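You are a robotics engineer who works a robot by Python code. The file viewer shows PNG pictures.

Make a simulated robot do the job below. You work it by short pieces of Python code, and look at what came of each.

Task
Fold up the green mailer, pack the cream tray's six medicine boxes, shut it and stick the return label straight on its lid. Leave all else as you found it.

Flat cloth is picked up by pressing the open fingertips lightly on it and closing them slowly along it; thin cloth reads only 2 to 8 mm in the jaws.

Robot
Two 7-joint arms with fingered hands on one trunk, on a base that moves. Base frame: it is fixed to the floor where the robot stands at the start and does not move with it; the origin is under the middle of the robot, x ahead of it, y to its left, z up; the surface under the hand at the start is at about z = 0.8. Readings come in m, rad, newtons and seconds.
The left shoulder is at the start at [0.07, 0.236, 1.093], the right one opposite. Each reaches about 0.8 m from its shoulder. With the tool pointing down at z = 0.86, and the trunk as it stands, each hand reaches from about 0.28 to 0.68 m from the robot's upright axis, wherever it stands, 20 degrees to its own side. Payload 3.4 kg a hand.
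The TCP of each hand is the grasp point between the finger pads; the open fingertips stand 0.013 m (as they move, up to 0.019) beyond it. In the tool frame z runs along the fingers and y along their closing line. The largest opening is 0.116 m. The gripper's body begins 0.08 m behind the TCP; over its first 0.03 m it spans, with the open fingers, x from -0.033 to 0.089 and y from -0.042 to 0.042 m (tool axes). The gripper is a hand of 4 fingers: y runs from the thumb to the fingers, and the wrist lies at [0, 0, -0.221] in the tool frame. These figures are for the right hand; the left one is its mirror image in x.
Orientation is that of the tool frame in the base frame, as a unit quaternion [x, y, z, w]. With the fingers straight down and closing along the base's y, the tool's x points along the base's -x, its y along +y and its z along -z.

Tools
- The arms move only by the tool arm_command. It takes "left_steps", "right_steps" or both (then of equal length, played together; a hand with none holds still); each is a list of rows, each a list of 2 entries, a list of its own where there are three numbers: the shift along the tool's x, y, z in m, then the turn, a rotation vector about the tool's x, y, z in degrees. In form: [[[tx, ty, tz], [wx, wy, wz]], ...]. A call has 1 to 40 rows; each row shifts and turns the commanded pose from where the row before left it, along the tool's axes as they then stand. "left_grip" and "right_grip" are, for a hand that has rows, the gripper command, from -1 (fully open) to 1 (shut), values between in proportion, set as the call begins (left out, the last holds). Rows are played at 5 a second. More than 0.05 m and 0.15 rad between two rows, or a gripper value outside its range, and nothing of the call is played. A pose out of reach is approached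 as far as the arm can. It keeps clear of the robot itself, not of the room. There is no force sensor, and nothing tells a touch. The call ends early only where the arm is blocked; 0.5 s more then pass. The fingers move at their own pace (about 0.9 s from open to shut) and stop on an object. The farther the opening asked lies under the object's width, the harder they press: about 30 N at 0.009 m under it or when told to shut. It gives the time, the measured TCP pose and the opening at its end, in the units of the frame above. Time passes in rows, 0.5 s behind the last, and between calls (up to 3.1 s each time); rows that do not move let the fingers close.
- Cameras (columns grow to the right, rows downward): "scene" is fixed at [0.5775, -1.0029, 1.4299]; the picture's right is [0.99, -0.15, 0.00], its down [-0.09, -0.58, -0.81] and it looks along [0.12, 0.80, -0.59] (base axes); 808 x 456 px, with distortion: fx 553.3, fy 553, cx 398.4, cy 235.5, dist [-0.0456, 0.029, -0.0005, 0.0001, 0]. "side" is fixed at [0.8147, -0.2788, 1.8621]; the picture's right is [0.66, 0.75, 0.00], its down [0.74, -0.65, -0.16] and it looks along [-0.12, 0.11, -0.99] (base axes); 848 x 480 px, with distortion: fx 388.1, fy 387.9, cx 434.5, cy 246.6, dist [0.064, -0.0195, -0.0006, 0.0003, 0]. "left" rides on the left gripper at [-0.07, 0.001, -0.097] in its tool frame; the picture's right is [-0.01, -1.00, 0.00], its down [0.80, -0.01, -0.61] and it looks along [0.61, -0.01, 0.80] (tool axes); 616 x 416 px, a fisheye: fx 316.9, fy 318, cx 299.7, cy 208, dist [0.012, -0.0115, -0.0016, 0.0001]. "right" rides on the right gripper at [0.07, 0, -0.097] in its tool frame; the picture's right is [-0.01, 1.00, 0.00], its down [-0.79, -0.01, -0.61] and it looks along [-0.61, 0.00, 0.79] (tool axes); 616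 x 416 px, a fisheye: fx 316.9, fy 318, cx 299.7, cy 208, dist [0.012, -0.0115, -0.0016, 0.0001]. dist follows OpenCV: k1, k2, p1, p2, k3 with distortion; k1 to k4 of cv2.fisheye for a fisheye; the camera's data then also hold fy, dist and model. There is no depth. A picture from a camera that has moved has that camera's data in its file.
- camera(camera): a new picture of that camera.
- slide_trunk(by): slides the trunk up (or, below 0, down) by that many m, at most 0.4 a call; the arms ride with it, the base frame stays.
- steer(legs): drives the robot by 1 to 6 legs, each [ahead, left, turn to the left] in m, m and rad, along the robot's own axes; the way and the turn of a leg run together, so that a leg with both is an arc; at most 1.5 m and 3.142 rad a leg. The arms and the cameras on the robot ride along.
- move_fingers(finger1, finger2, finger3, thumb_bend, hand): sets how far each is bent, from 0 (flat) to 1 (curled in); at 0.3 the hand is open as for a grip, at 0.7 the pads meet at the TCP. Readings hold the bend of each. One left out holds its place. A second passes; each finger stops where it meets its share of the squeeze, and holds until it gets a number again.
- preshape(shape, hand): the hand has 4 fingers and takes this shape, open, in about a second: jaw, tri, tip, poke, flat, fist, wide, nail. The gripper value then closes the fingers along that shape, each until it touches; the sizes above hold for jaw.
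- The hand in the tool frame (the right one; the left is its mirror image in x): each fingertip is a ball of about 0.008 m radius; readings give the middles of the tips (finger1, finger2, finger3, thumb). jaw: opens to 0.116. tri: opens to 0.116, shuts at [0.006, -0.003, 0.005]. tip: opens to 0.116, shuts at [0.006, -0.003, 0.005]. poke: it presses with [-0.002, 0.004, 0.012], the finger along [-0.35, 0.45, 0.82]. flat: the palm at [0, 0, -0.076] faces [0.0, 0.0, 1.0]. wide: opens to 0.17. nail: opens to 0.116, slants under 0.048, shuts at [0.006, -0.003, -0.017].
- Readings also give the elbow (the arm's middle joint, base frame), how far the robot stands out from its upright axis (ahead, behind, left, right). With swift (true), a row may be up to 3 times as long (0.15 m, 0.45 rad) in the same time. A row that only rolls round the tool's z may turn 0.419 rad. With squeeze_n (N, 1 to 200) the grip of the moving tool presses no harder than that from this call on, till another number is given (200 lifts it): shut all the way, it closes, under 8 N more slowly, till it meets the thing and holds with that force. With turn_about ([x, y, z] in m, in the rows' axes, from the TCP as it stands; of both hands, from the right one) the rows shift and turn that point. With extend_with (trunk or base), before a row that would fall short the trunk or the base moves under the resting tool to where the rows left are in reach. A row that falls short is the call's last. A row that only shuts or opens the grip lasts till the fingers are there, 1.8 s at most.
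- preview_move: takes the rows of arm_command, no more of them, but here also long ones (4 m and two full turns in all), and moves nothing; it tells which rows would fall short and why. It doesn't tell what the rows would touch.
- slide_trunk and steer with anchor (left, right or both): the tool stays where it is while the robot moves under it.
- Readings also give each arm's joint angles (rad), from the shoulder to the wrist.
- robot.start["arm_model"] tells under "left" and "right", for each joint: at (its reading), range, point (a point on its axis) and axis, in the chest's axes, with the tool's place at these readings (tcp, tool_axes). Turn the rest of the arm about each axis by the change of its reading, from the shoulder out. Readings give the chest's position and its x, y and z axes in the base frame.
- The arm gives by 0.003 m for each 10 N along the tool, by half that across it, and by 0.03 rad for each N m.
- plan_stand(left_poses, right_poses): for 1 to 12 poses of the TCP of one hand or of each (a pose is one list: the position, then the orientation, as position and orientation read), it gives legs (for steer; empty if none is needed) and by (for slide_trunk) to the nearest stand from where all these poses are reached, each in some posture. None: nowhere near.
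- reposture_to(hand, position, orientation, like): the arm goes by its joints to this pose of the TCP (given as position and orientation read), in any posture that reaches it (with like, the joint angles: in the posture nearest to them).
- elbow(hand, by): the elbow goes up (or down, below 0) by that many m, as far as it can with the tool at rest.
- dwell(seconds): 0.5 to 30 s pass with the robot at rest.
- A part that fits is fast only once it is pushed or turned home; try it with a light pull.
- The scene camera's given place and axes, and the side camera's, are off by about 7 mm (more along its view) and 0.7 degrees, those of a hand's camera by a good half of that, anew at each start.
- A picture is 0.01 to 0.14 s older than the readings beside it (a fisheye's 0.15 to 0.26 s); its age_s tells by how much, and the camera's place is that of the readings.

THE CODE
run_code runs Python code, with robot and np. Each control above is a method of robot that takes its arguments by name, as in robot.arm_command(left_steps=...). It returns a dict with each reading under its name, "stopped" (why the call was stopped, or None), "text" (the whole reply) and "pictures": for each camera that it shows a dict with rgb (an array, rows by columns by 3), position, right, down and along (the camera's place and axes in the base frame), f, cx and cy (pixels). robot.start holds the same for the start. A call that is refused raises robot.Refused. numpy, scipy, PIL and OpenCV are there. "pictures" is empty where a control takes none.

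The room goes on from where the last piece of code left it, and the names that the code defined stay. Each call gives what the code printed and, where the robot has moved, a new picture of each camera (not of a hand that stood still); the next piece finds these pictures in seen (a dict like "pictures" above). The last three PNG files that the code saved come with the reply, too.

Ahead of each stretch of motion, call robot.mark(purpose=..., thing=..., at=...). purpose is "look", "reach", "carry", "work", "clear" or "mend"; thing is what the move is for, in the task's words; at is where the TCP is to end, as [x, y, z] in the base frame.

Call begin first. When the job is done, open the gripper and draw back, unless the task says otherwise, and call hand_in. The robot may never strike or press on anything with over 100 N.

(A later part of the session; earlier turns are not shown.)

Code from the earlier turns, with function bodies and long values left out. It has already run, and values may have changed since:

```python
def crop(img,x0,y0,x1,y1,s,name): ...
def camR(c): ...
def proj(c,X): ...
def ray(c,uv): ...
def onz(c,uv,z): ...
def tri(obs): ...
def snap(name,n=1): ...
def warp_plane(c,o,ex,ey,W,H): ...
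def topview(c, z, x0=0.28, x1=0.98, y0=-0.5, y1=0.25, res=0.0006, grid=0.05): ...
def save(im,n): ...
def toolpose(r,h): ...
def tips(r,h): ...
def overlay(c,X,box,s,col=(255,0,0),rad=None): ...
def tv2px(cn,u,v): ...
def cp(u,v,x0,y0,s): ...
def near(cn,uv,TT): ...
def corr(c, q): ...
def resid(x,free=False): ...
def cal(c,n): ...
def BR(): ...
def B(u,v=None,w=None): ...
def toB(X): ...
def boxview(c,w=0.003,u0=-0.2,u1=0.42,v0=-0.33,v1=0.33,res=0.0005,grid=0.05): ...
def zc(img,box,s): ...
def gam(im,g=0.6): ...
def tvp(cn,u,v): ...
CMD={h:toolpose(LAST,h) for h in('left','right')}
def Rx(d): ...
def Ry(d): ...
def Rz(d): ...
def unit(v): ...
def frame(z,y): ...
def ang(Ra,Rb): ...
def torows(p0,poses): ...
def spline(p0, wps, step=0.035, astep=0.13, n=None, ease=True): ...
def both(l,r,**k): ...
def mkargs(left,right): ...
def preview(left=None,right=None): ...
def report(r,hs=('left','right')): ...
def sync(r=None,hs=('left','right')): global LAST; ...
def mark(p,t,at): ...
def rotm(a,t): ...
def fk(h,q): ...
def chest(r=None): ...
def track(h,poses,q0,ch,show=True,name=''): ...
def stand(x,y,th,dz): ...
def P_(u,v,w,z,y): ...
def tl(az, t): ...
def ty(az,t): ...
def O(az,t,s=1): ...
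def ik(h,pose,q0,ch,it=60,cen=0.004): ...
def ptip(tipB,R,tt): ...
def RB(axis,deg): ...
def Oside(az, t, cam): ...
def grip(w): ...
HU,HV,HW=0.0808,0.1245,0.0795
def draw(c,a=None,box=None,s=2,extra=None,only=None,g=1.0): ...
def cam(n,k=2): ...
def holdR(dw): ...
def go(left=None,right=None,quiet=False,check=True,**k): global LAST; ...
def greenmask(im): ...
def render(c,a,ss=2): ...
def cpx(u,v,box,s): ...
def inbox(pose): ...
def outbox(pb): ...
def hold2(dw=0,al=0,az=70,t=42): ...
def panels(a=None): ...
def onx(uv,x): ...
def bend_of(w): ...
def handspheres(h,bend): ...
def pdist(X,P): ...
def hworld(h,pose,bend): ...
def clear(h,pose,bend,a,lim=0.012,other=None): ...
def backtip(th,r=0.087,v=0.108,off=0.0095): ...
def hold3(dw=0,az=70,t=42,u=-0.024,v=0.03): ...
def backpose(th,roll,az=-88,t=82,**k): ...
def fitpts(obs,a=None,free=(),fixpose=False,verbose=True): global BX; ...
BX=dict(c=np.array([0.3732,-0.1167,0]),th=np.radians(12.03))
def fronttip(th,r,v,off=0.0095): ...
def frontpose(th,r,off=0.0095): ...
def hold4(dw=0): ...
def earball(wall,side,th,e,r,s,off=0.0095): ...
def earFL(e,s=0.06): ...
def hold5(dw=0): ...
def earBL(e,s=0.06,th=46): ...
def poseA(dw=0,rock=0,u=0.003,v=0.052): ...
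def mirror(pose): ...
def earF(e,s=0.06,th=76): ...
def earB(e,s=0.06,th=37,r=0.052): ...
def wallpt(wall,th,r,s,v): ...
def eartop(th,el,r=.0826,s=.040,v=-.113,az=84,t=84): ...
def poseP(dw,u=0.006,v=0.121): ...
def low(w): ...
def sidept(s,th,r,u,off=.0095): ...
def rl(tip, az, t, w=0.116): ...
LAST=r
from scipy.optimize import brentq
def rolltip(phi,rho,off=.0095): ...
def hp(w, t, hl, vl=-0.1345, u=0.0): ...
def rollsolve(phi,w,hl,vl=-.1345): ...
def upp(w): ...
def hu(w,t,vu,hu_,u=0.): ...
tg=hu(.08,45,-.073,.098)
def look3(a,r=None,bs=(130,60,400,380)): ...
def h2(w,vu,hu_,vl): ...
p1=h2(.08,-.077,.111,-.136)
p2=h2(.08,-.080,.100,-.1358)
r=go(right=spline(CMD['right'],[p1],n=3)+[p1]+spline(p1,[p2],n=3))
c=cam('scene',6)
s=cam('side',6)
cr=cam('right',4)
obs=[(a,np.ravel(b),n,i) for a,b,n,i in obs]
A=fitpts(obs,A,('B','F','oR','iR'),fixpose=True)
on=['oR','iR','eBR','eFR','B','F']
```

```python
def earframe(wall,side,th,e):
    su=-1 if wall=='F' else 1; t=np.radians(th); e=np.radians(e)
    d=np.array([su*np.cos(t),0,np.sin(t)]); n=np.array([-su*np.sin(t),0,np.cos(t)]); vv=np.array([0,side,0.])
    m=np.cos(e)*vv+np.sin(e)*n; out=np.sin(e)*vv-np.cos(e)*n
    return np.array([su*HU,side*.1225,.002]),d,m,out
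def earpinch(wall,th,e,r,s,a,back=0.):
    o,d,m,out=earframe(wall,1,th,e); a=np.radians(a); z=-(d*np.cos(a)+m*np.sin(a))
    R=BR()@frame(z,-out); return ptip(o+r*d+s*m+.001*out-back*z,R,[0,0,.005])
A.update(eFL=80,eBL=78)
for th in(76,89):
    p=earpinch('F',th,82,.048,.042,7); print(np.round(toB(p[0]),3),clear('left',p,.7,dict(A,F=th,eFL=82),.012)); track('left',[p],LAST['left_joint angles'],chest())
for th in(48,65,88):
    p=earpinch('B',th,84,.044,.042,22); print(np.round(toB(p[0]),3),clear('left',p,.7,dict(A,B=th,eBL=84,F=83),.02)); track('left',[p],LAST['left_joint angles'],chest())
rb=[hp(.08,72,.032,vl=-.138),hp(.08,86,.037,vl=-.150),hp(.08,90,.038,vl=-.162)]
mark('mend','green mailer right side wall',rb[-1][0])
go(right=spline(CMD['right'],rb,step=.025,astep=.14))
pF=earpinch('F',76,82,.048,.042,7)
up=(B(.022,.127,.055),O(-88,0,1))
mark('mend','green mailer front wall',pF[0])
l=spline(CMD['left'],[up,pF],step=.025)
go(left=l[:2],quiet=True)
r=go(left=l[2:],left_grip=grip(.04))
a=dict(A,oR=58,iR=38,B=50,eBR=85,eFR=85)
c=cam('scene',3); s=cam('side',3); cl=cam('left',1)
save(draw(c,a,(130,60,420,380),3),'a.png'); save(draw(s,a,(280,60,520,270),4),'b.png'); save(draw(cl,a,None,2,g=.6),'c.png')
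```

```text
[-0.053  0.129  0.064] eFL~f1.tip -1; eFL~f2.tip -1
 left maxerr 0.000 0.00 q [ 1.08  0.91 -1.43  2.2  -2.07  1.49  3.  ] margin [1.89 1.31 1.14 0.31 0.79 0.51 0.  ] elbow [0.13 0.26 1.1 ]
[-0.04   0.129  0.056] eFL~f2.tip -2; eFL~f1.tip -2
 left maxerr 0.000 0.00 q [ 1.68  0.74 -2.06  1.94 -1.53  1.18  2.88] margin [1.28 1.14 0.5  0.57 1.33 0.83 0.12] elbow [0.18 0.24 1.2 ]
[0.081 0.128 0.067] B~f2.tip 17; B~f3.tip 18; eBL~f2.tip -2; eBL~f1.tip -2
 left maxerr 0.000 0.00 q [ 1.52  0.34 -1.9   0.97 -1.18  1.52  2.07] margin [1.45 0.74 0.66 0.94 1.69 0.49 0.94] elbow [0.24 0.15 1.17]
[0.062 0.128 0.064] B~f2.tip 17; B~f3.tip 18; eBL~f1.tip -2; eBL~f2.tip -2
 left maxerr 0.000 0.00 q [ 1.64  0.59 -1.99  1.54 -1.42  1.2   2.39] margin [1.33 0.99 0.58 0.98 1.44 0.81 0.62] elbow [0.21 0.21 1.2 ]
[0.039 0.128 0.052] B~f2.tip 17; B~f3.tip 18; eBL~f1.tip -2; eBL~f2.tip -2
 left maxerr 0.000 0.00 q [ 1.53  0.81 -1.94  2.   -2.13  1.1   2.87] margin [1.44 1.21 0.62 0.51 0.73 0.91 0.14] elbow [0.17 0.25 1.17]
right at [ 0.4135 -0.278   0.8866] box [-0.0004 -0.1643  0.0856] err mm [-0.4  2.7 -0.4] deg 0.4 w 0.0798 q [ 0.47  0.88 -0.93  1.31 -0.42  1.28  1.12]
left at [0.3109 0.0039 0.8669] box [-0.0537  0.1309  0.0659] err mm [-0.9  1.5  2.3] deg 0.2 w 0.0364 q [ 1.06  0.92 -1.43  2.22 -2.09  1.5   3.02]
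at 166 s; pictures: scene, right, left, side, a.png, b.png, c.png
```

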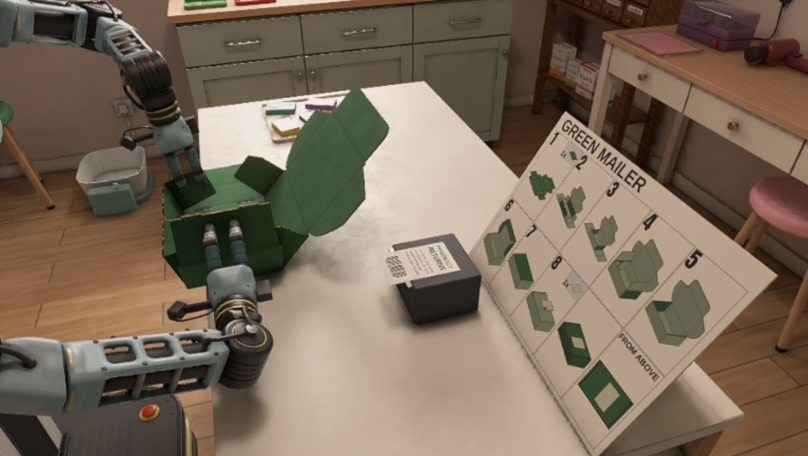

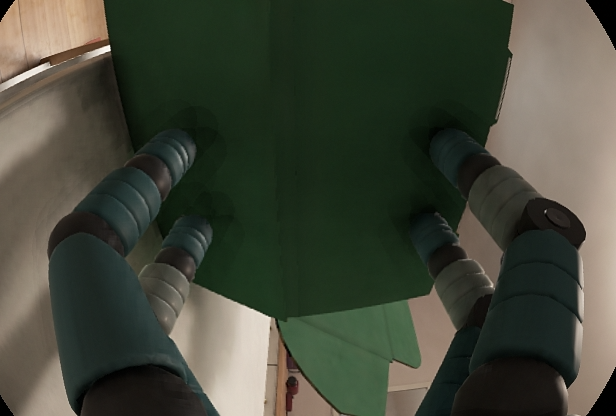

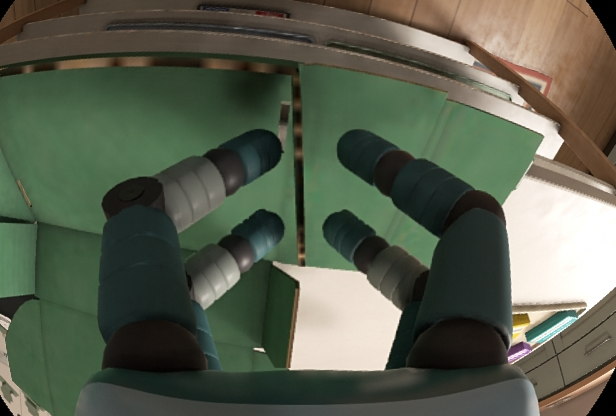

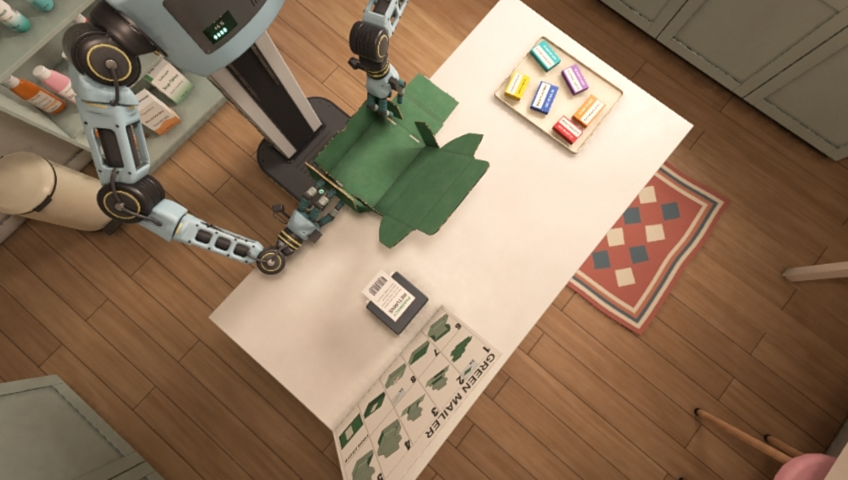

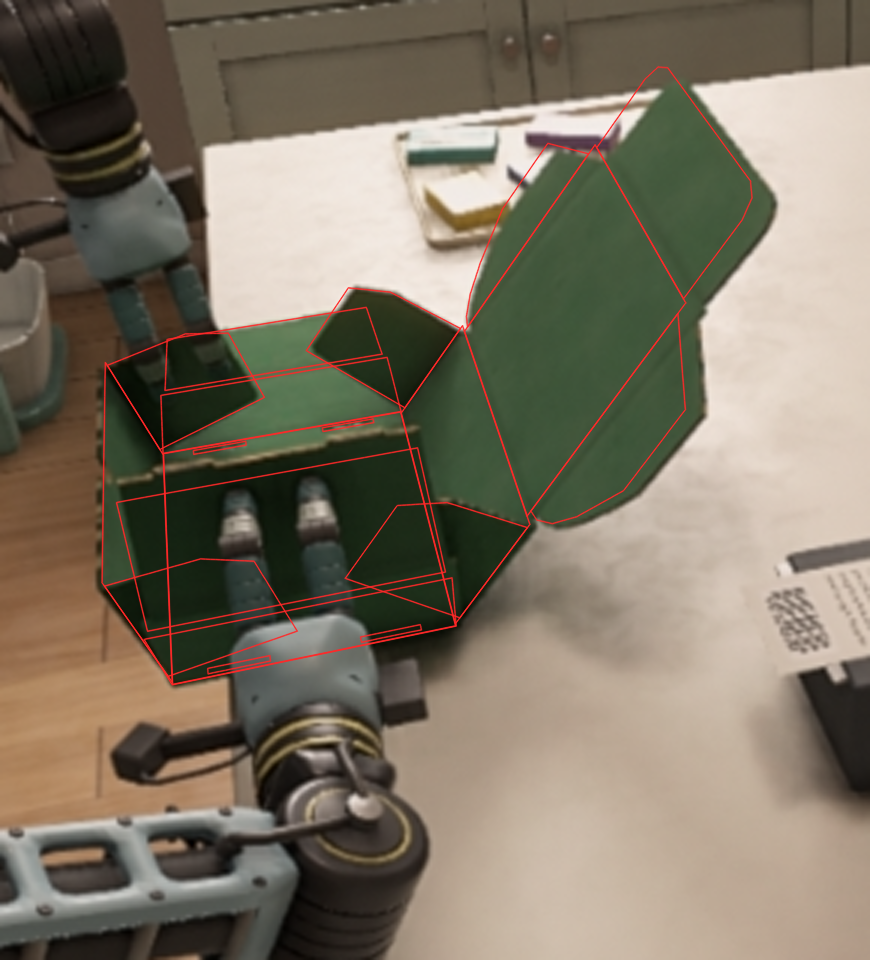

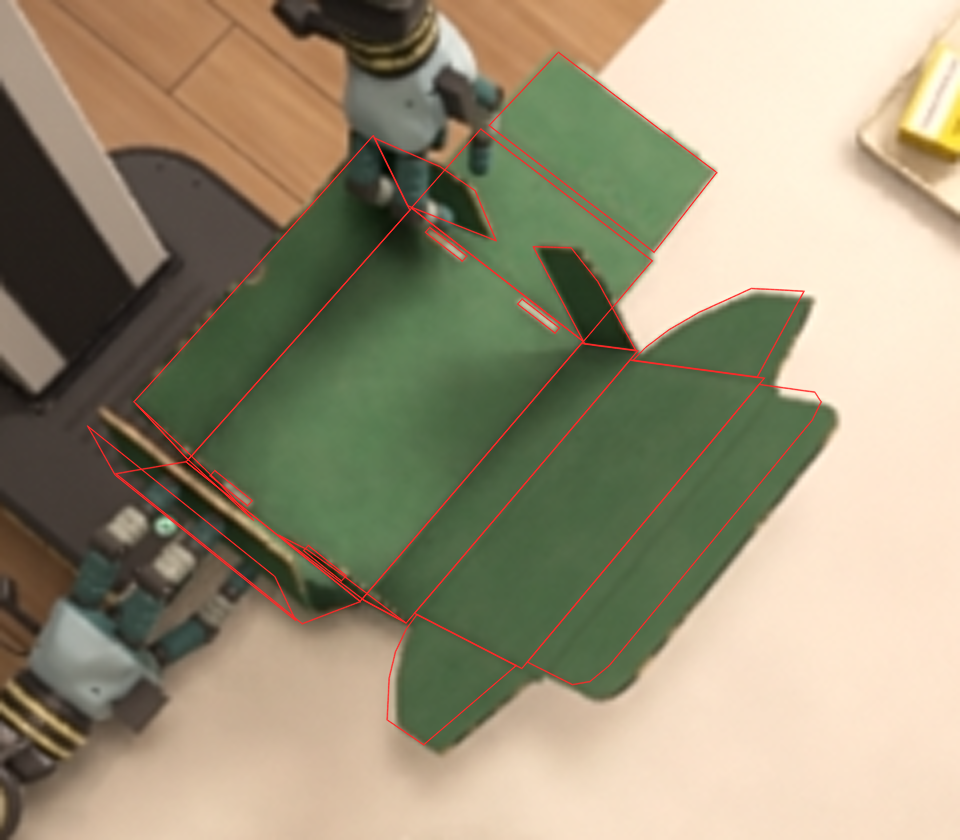

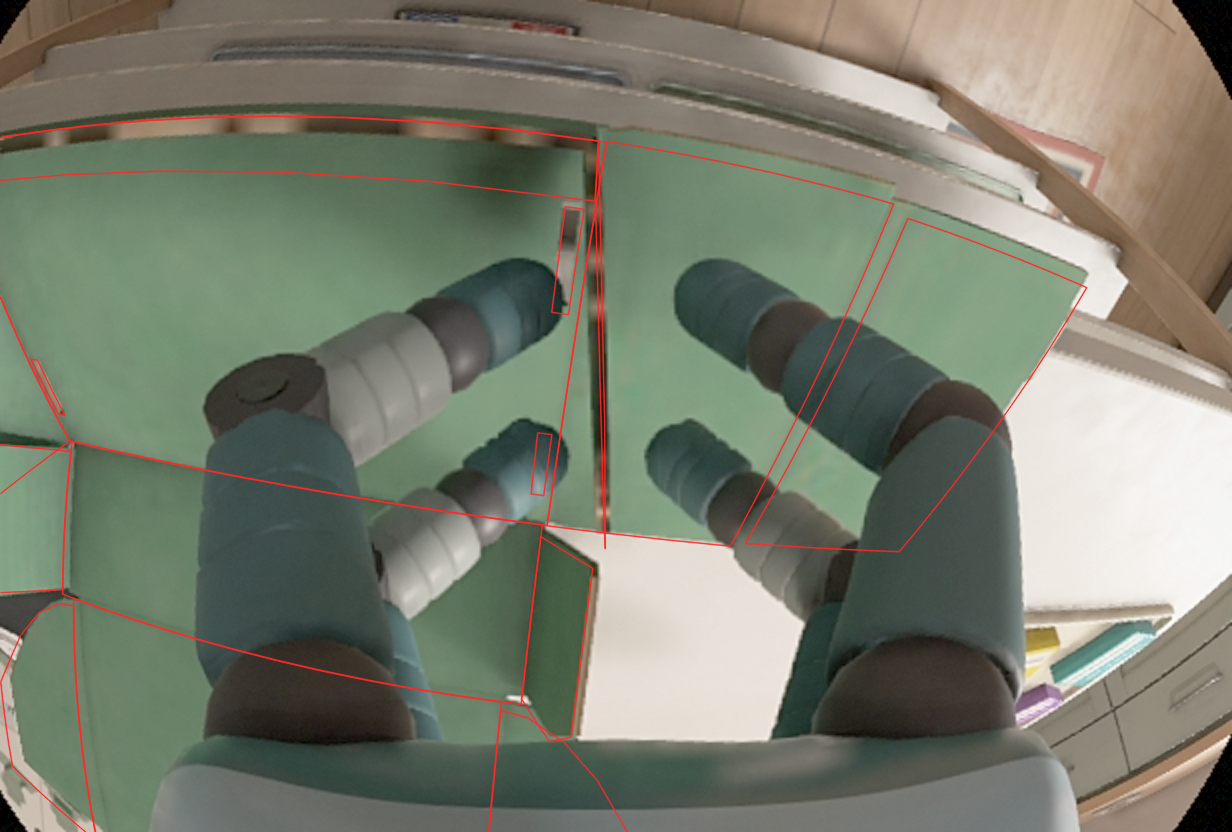

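```python
A.update(oR=63,iR=42,B=48.5,lid=-2,eBR=85,eFR=85,eBL=79,eFL=81,F=74)
def sh(p,d): return (p[0]+BR()@np.array(d,float),p[1])
mark('mend','green mailer front wall',earpinch('F',89,82,.048,.042,7)[0])
p0=sh(CMD['left'],[0,-.0015,0])
go(left=[p0,p0],left_grip=1,squeeze_n=10)
def rotwall(p,wall,deg):
    su=-1 if wall=='F' else 1; o=B(su*HU,0,.002); Q=RB('y',-su*deg); return (o+Q@(p[0]-o),Q@p[1])
r=go(left=[rotwall(p0,'F',d) for d in(4,9,13,15)])
cl=cam('left',1); save(draw(cl,dict(A,F=89),None,1.2,g=.6),'c.png')
pe=CMD['left']
pB=earpinch('B',48.5,82,.044,.042,22)
mark('mend','green mailer back wall',pB[0])
mid=(B(.02,.129,.066),O(-92,0,1))
l=spline(pe,[mid,pB],step=.03)
print([clear('left',p,.58,dict(A,F=83),.004) for p in l])
r=go(left=[pe]+l,left_grip=grip(.04),squeeze_n=200)
a=dict(A,F=83)
c=cam('scene',3); s=cam('side',3); cl=cam('left',1)
save(draw(c,a,(130,60,420,380),3),'a.png'); save(draw(cl,a,None,2,g=.6),'b.png')
```

```text
left at [0.3105 0.0029 0.8665] box [-0.0543  0.13    0.0655] err mm [-1.5  2.1  1.9] deg 0.1 w 0.0148 q [ 1.06  0.92 -1.43  2.22 -2.09  1.5   3.02]
left at [0.3253 0.0047 0.8578] box [-0.0394  0.1292  0.0568] err mm [-1.6  1.3  2.6] deg 0.2 w 0.0 q [ 1.09  0.8  -1.38  1.93 -1.81  1.58  2.83]
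['', '', '', '', '', '', '']
left at [0.4427 0.026  0.8695] box [0.0799 0.1303 0.0685] err mm [-0.7  0.7  1.4] deg 0.4 w 0.0404 q [ 1.23  0.41 -1.34  1.04 -1.63  1.73  2.09]
at 171 s; pictures: scene, left, side, c.png, a.png, b.png
```

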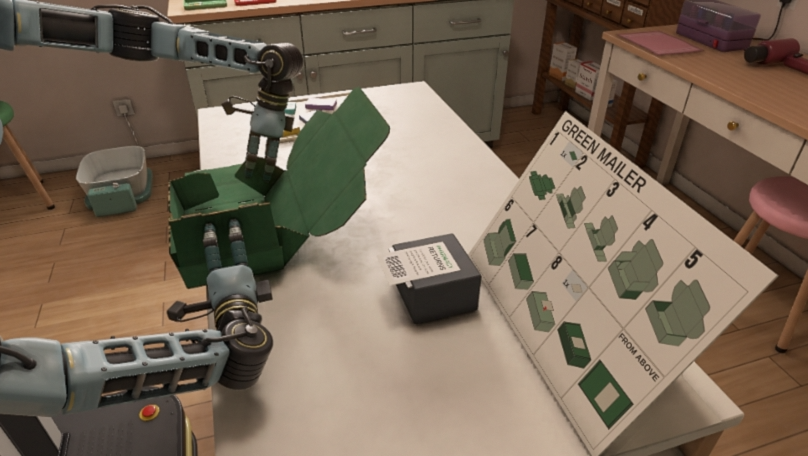

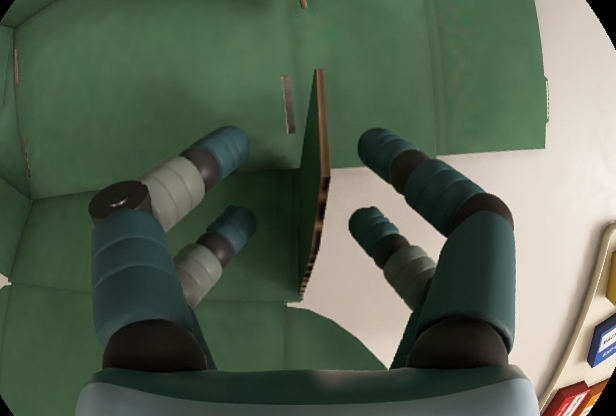

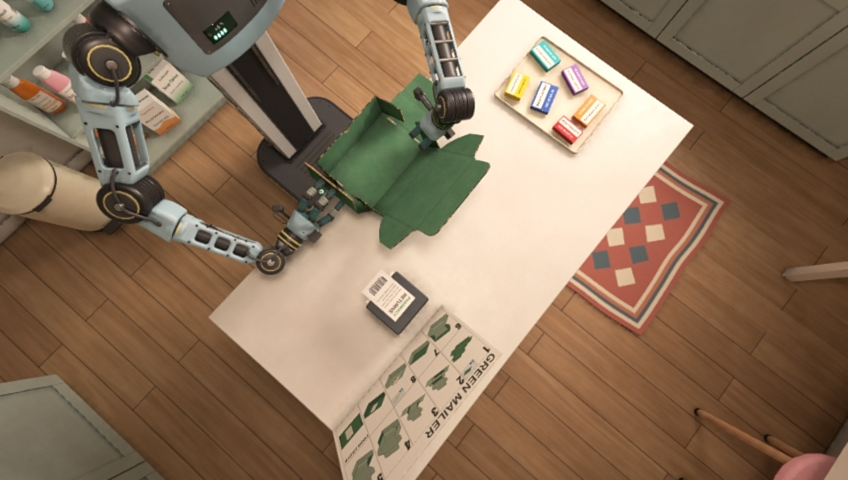

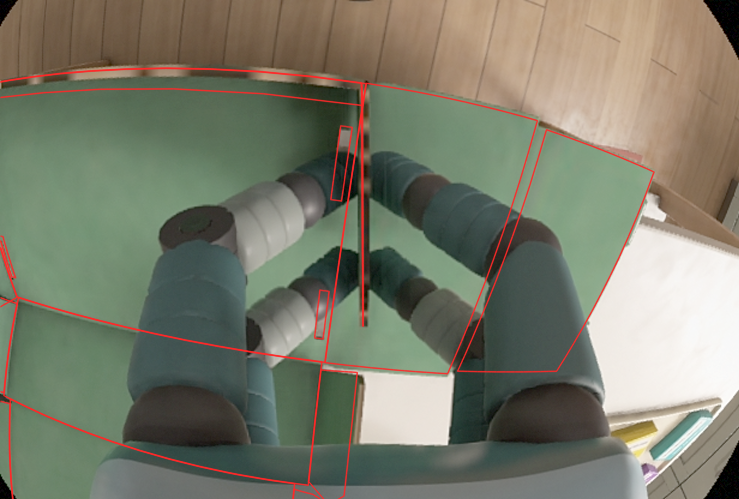

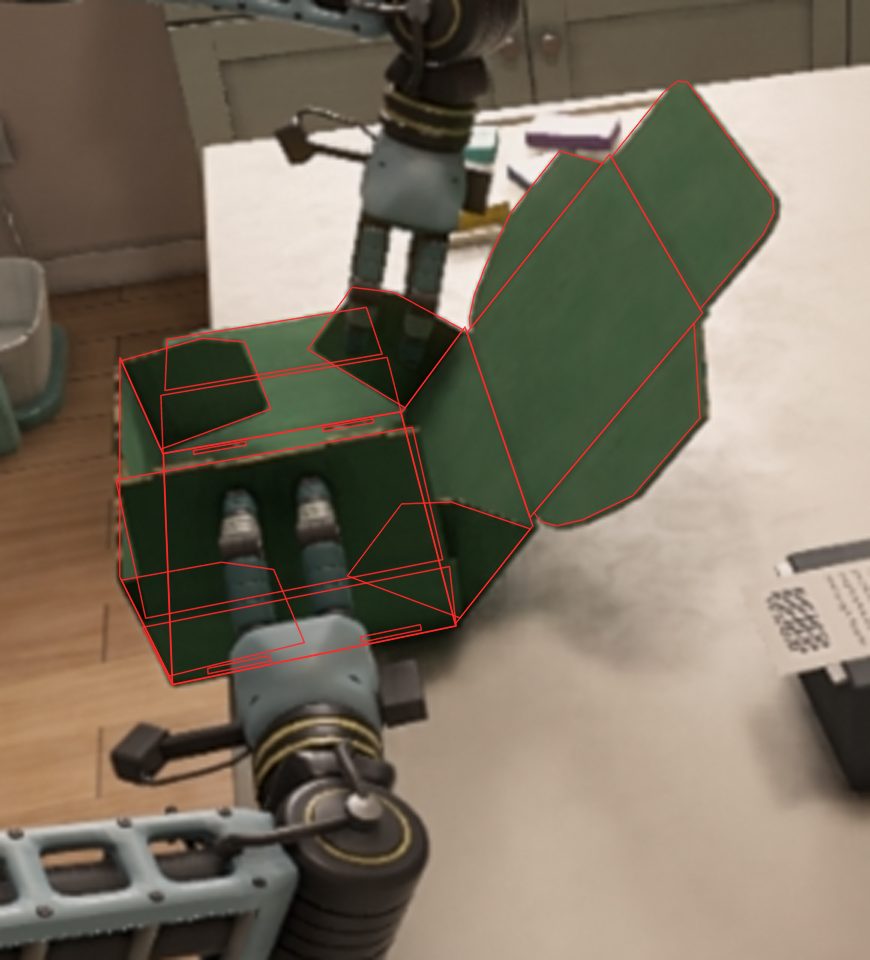

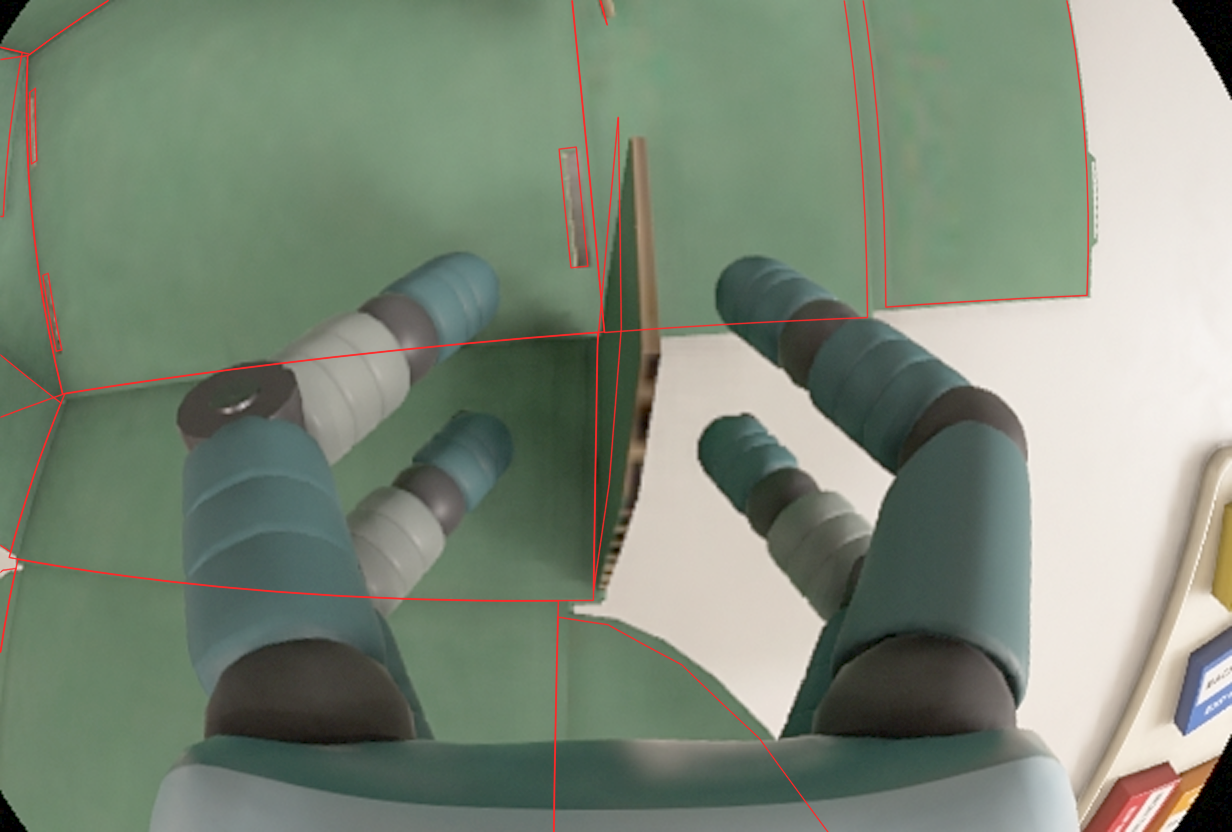

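```python
A.update(F=83)
p0=CMD['left']
l=[rotwall(p0,'B',d) for d in(4,11,19,27,33,37.5,39.5)]; l.append(sh(l[-1],[0,0,-.002]))
mark('mend','green mailer back wall',l[-1][0])
r=go(left=[p0],left_grip=1)
r=go(left=l)
a=dict(A,B=88,lid=-.5,eBL=82)
c=cam('scene',3); s=cam('side',3); cl=cam('left',1)
save(draw(c,a,(130,40,420,380),3),'a.png'); save(draw(s,a,(280,60,520,270),4),'b.png'); save(draw(cl,a,None,1.5,g=.6),'c.png')
```

```text
left at [0.4427 0.0261 0.8692] box [0.0799 0.1304 0.0682] err mm [-0.7  0.8  1.1] deg 0.2 w 0.0052 q [ 1.23  0.41 -1.35  1.05 -1.63  1.73  2.1 ]
left at [0.4019 0.0185 0.8523] box [0.0384 0.1299 0.0513] err mm [-0.8  0.3  1.2] deg 0.2 w 0.0058 q [ 1.06  0.87 -1.44  2.03 -2.28  1.3   2.65]
at 176 s; pictures: scene, left, side, a.png, b.png, c.png
```

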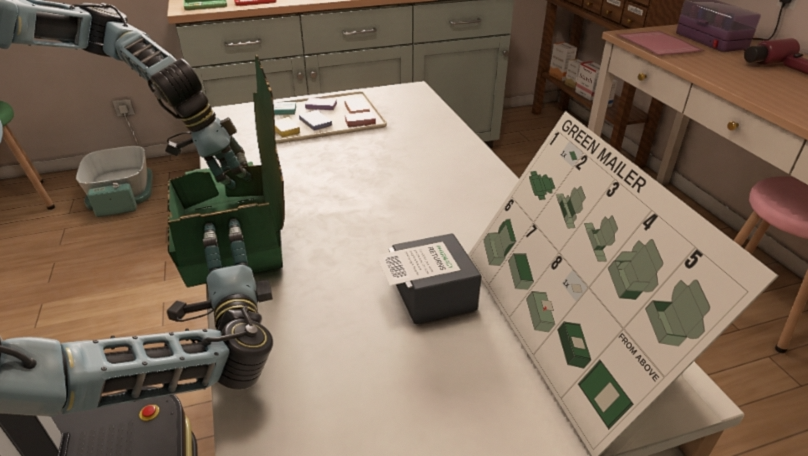

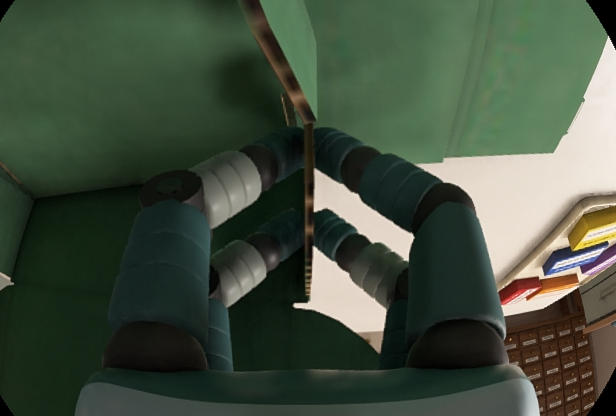

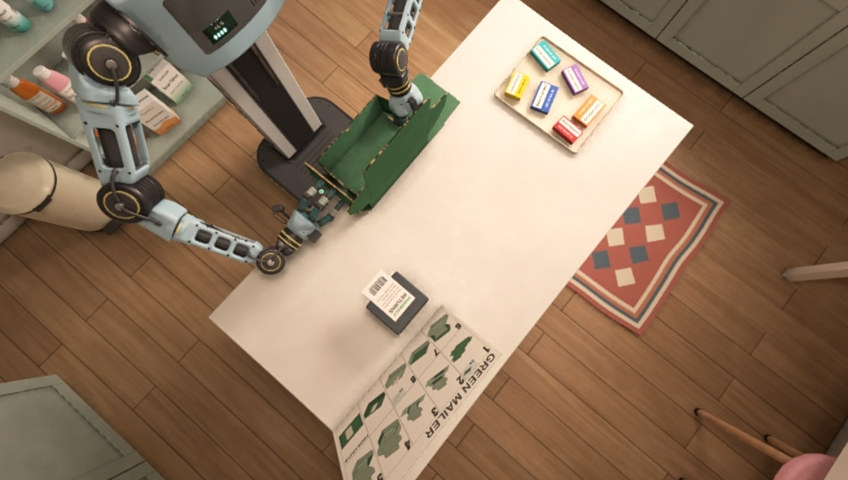

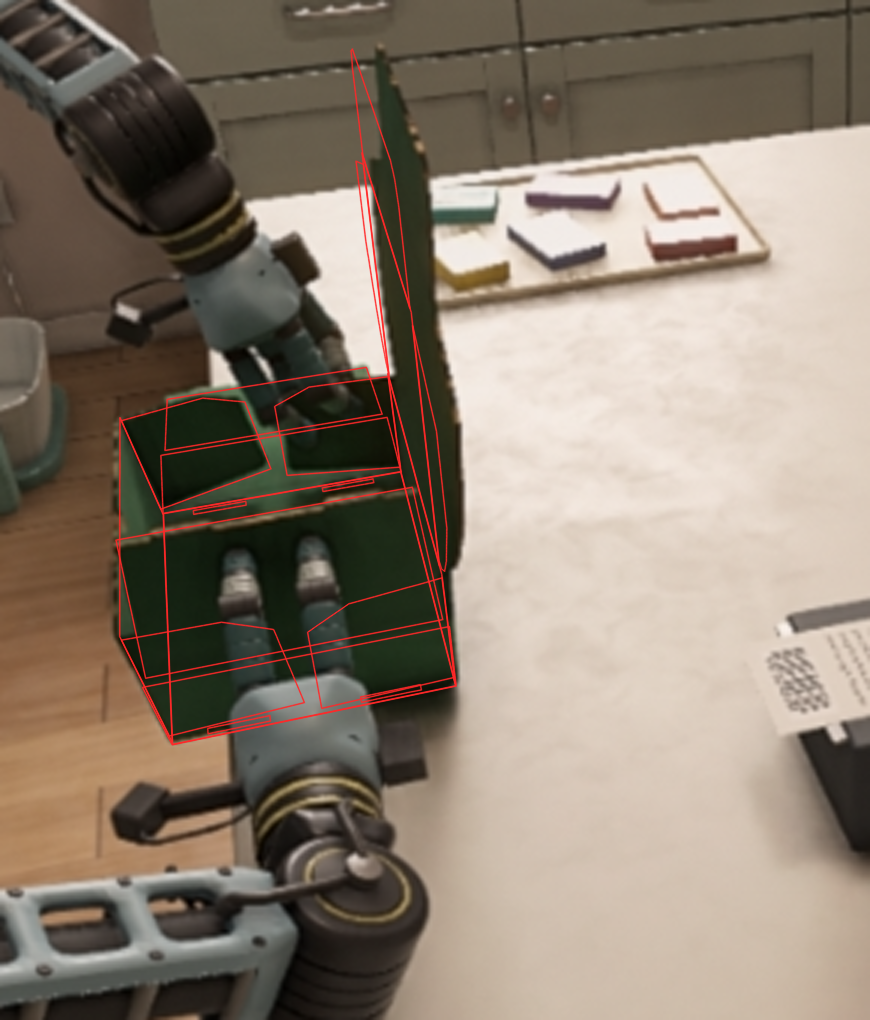

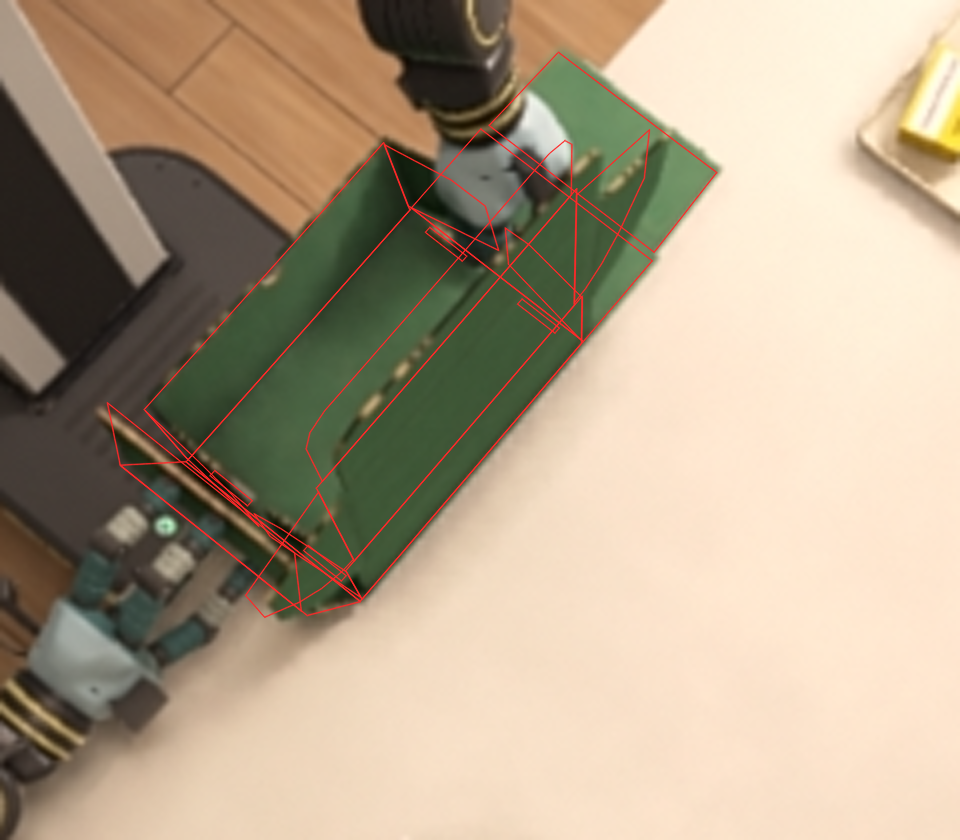

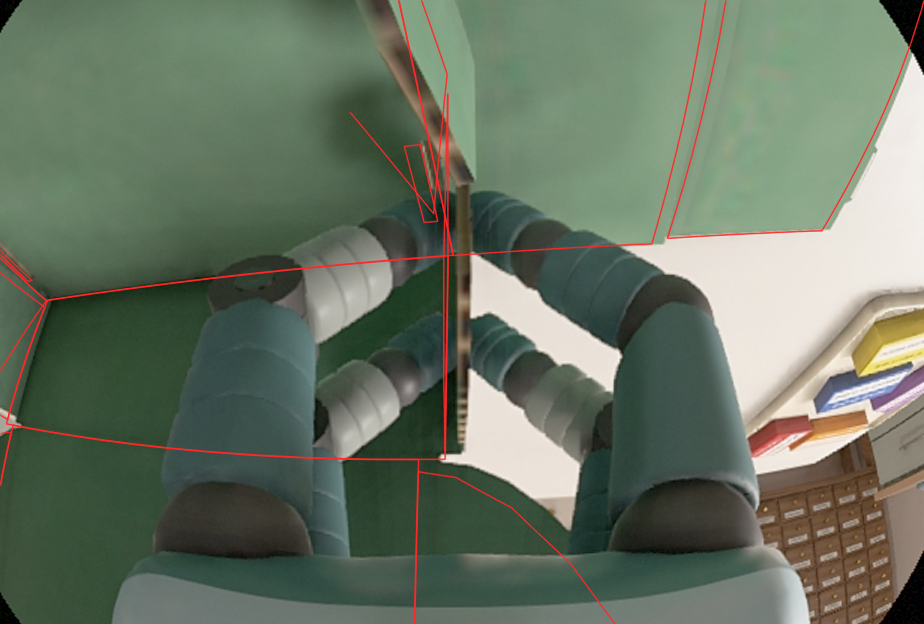

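```python
BX['c']=BX['c']+BR()@np.array([.0005,.002,0]); A.update(B=87,lid=-.5,F=82,eBL=82)
def utip(th,phi,rho,off=.0085):
    dv=lambda a:np.array([-np.cos(np.radians(a)),np.sin(np.radians(a))])
    return np.array([-HV,.002])+HW*dv(th)+.006*dv(th+phi/2)+rho*dv(th+phi)+off*dv(th+phi-90)
def rollpose(th,phi,rho,w,gap=0.,u=0.):
    U=utip(th,phi,rho); f=lambda r:sidept(-1,th,r,0,.0102+gap)[1:]
    r=brentq(lambda r:np.linalg.norm(f(r)-U)-(w+.016),-.02,.078); d=U-f(r)
    return hu(w,np.degrees(np.arctan2(d[1],d[0])),U[0],U[1],u)
seq=[(64,43,.050),(76,44,.051),(87,46,.051),(88,60,.050),(88,76,.049),(88,92,.048),(88,108,.047)]
wp=[rollpose(*q,.06) for q in seq]
for q,p in zip(seq,wp): print(q,np.round(toB(p[0]+p[1]@low(.06)),3),np.round(toB(p[0]+p[1]@upp(.06)),3),clear('right',p,bend_of(.06),dict(A,oR=q[0],iR=q[1],eFR=90,eBR=90),.001,('left',toolpose(LAST,'left'),.7)))
mark('work','green mailer right inner wall',wp[-1][0])
rr=spline(CMD['right'],wp,step=.016,astep=.1)
r=go(left=[rotwall(CMD['left'],'B',1.5)],right=rr,right_grip=grip(.06))
print(np.round(toB(tips(r,'right')),4))
c,s,cr=look3(dict(A,oR=88,iR=106,eFR=90,eBR=90))
```

```text
(64, 43, 0.05) [ 0.    -0.161  0.054] [ 0.    -0.153  0.13 ] iR~f2.tip 1; iR~f1.tip 1
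(76, 44, 0.051) [-0.    -0.15   0.062] [-0.    -0.125  0.133] iR~f1.tip 1; iR~f2.tip 1
(87, 46, 0.051) [ 0.    -0.138  0.066] [ 0.    -0.098  0.13 ] iR~f1.tip 1; iR~f2.tip 1
(88, 60, 0.05) [ 0.    -0.137  0.063] [ 0.    -0.087  0.12 ] 
(88, 76, 0.049) [-0.    -0.137  0.059] [-0.    -0.079  0.108] 
(88, 92, 0.048) [-0.    -0.136  0.049] [ 0.    -0.075  0.094] 
(88, 108, 0.047) [ 0.    -0.136  0.035] [ 0.    -0.075  0.08 ] 
left at [0.4003 0.0198 0.8507] box [0.0366 0.1294 0.0497] err mm [-0.9  1.8  0.7] deg 0.3 w 0.0058 q [ 1.05  0.88 -1.44  2.05 -2.32  1.29  2.67]
right at [ 0.4037 -0.2184  0.8636] box [-0.0005 -0.1059  0.0626] err mm [-0.5  2.5  1. ] deg 0.4 w 0.0605 q [ 1.01  0.93 -1.37  1.84 -1.48  0.94  2.28]
[[-0.0194 -0.0718  0.0826]
 [ 0.0179 -0.0712  0.0837]
 [ 0.0179 -0.1326  0.0381]
 [-0.0196 -0.1333  0.0355]]
at 179 s; pictures: scene, right, side, a.png, b.png, c.png
```

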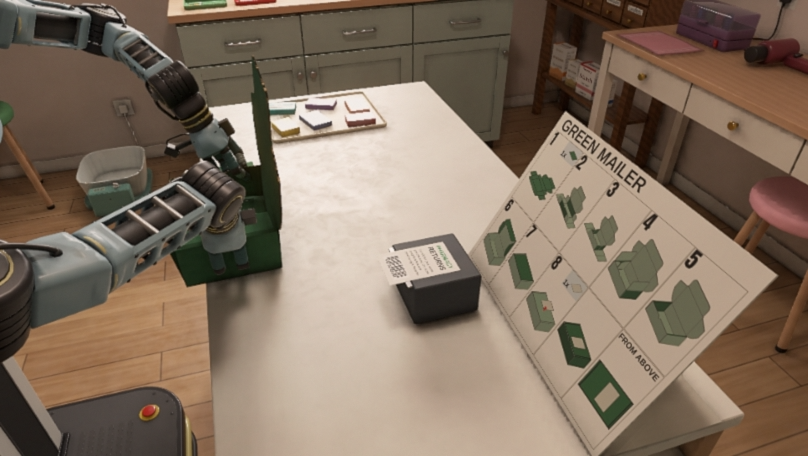

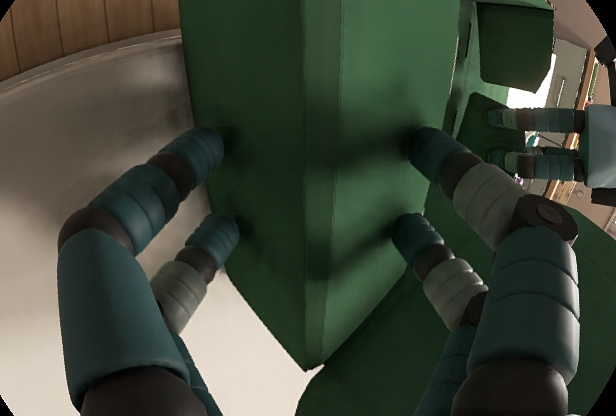

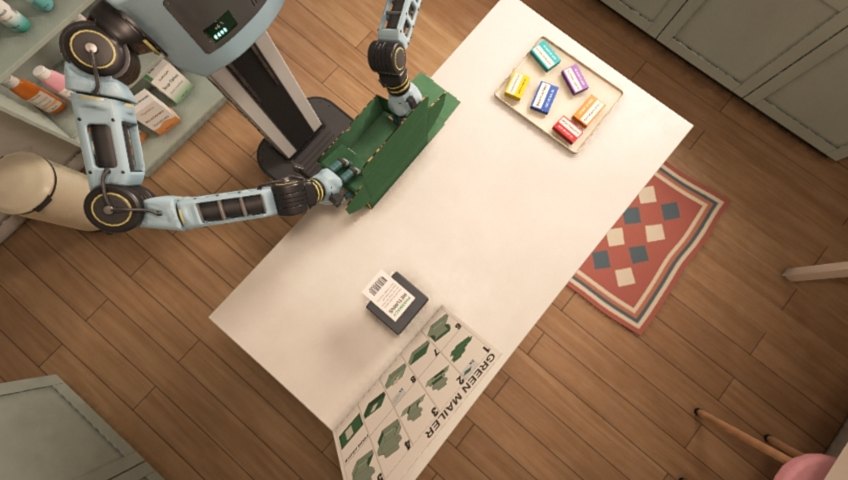

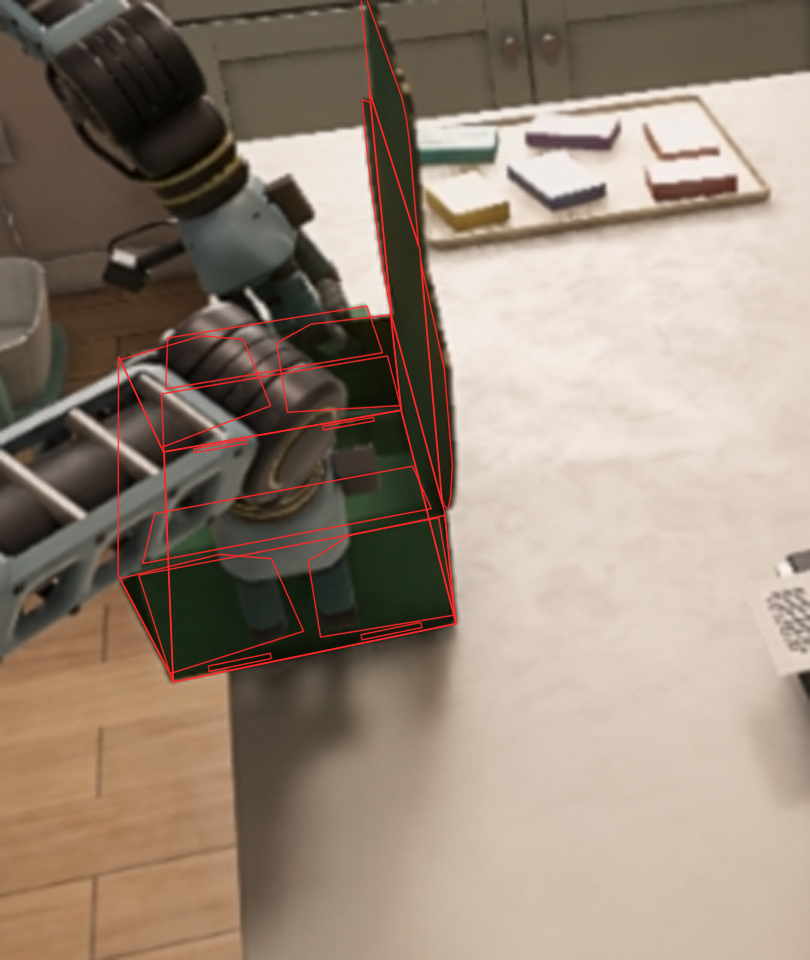

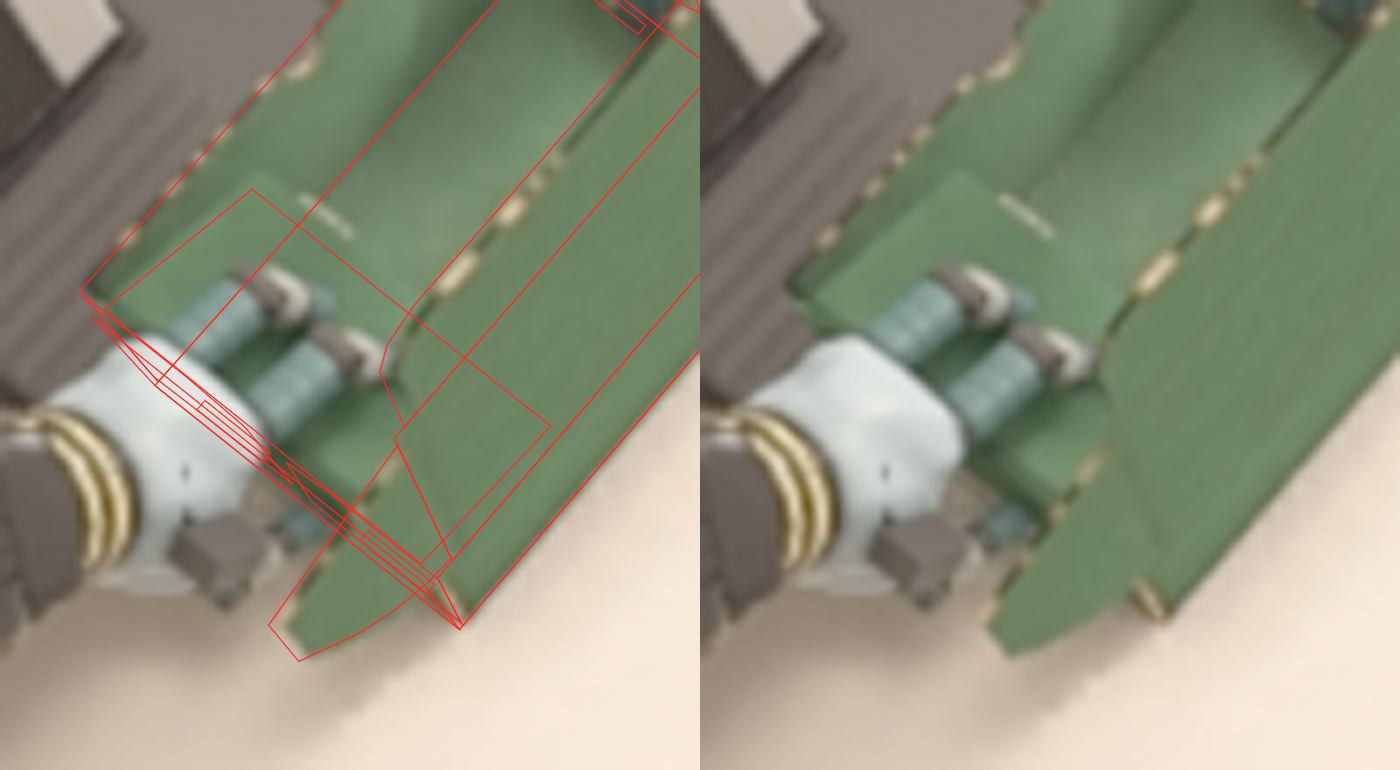

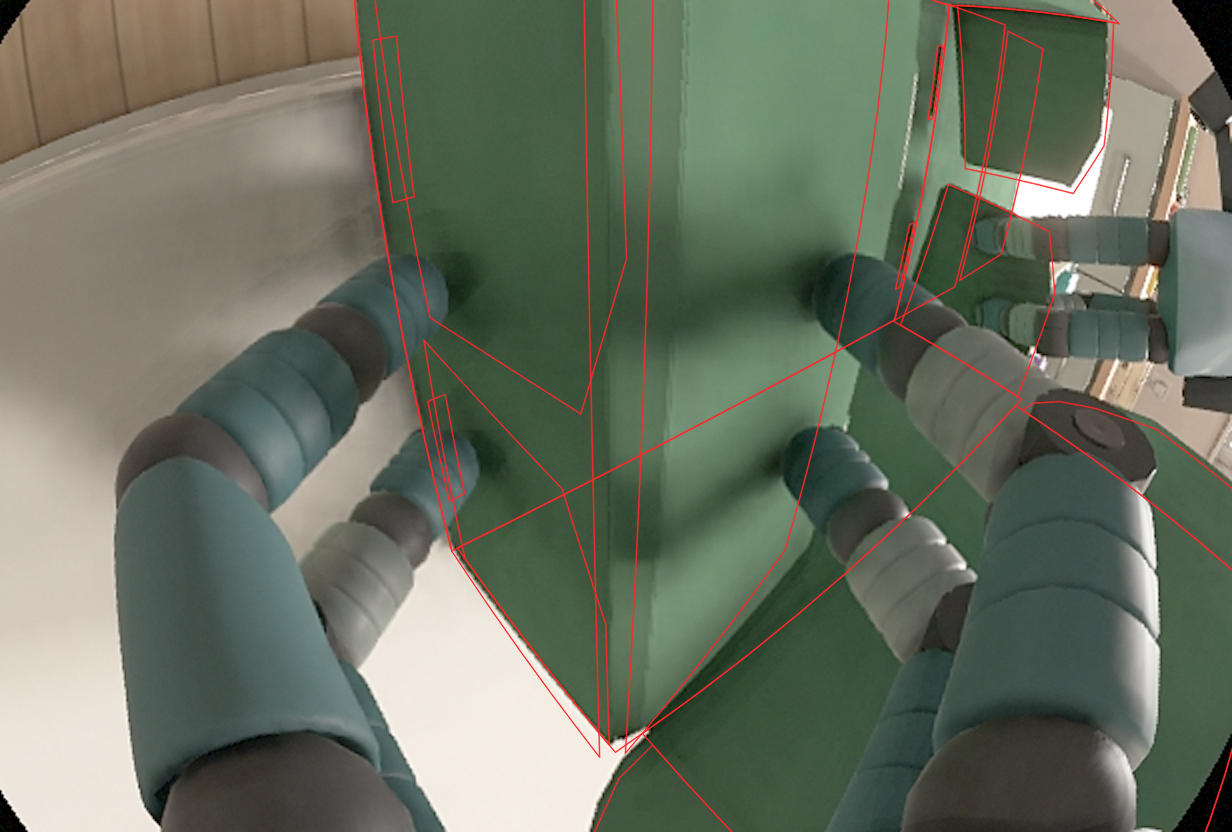

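```python
mark('work','green mailer right inner wall',B(0,-.1225,.045))
r=go(right=spline(CMD['right'],[hu(.06,22,-.081,.062)],n=3))
p0=CMD['right']
r=go(right=[p0]+spline(p0,[hu(.032,2,-.100,.042)],n=4),right_grip=grip(.032))
print(np.round(toB(tips(r,'right')),4)); print(r['text'][:200])
c,s,cr=look3(dict(A,oR=89,iR=163,eFR=90,eBR=90))
```

```text
right at [ 0.406  -0.2283  0.8539] box [ 1.000e-04 -1.161e-01  5.290e-02] err mm [0.1 2.  0.5] deg 0.1 w 0.0588 q [ 1.13  0.84 -1.46  1.86 -1.7   1.12  2.52]
right at [ 0.4057 -0.2358  0.8473] box [-0.0014 -0.1234  0.0463] err mm [-1.4  0.8  0.1] deg 0.2 w 0.0312 q [ 1.24  0.64 -1.56  1.81 -1.87  1.41  2.74]
[[-0.0203 -0.0985  0.042 ]
 [ 0.0185 -0.0988  0.0424]
 [ 0.0183 -0.1463  0.0401]
 [-0.0209 -0.1465  0.0402]]
t: 182.8
left_position: [0.4007, 0.02, 0.8517]
left_orientation: [0.983, 0.012, 0.183, -0.001]
left_width: 0.0059
left_shape: jaw
left_bend: [0.72, 0.72, 0.71, 0.68]
left_fingertips: [[-0.0192, 0.0036
at 183 s; pictures: scene, right, side, a.png, b.png, c.png
```

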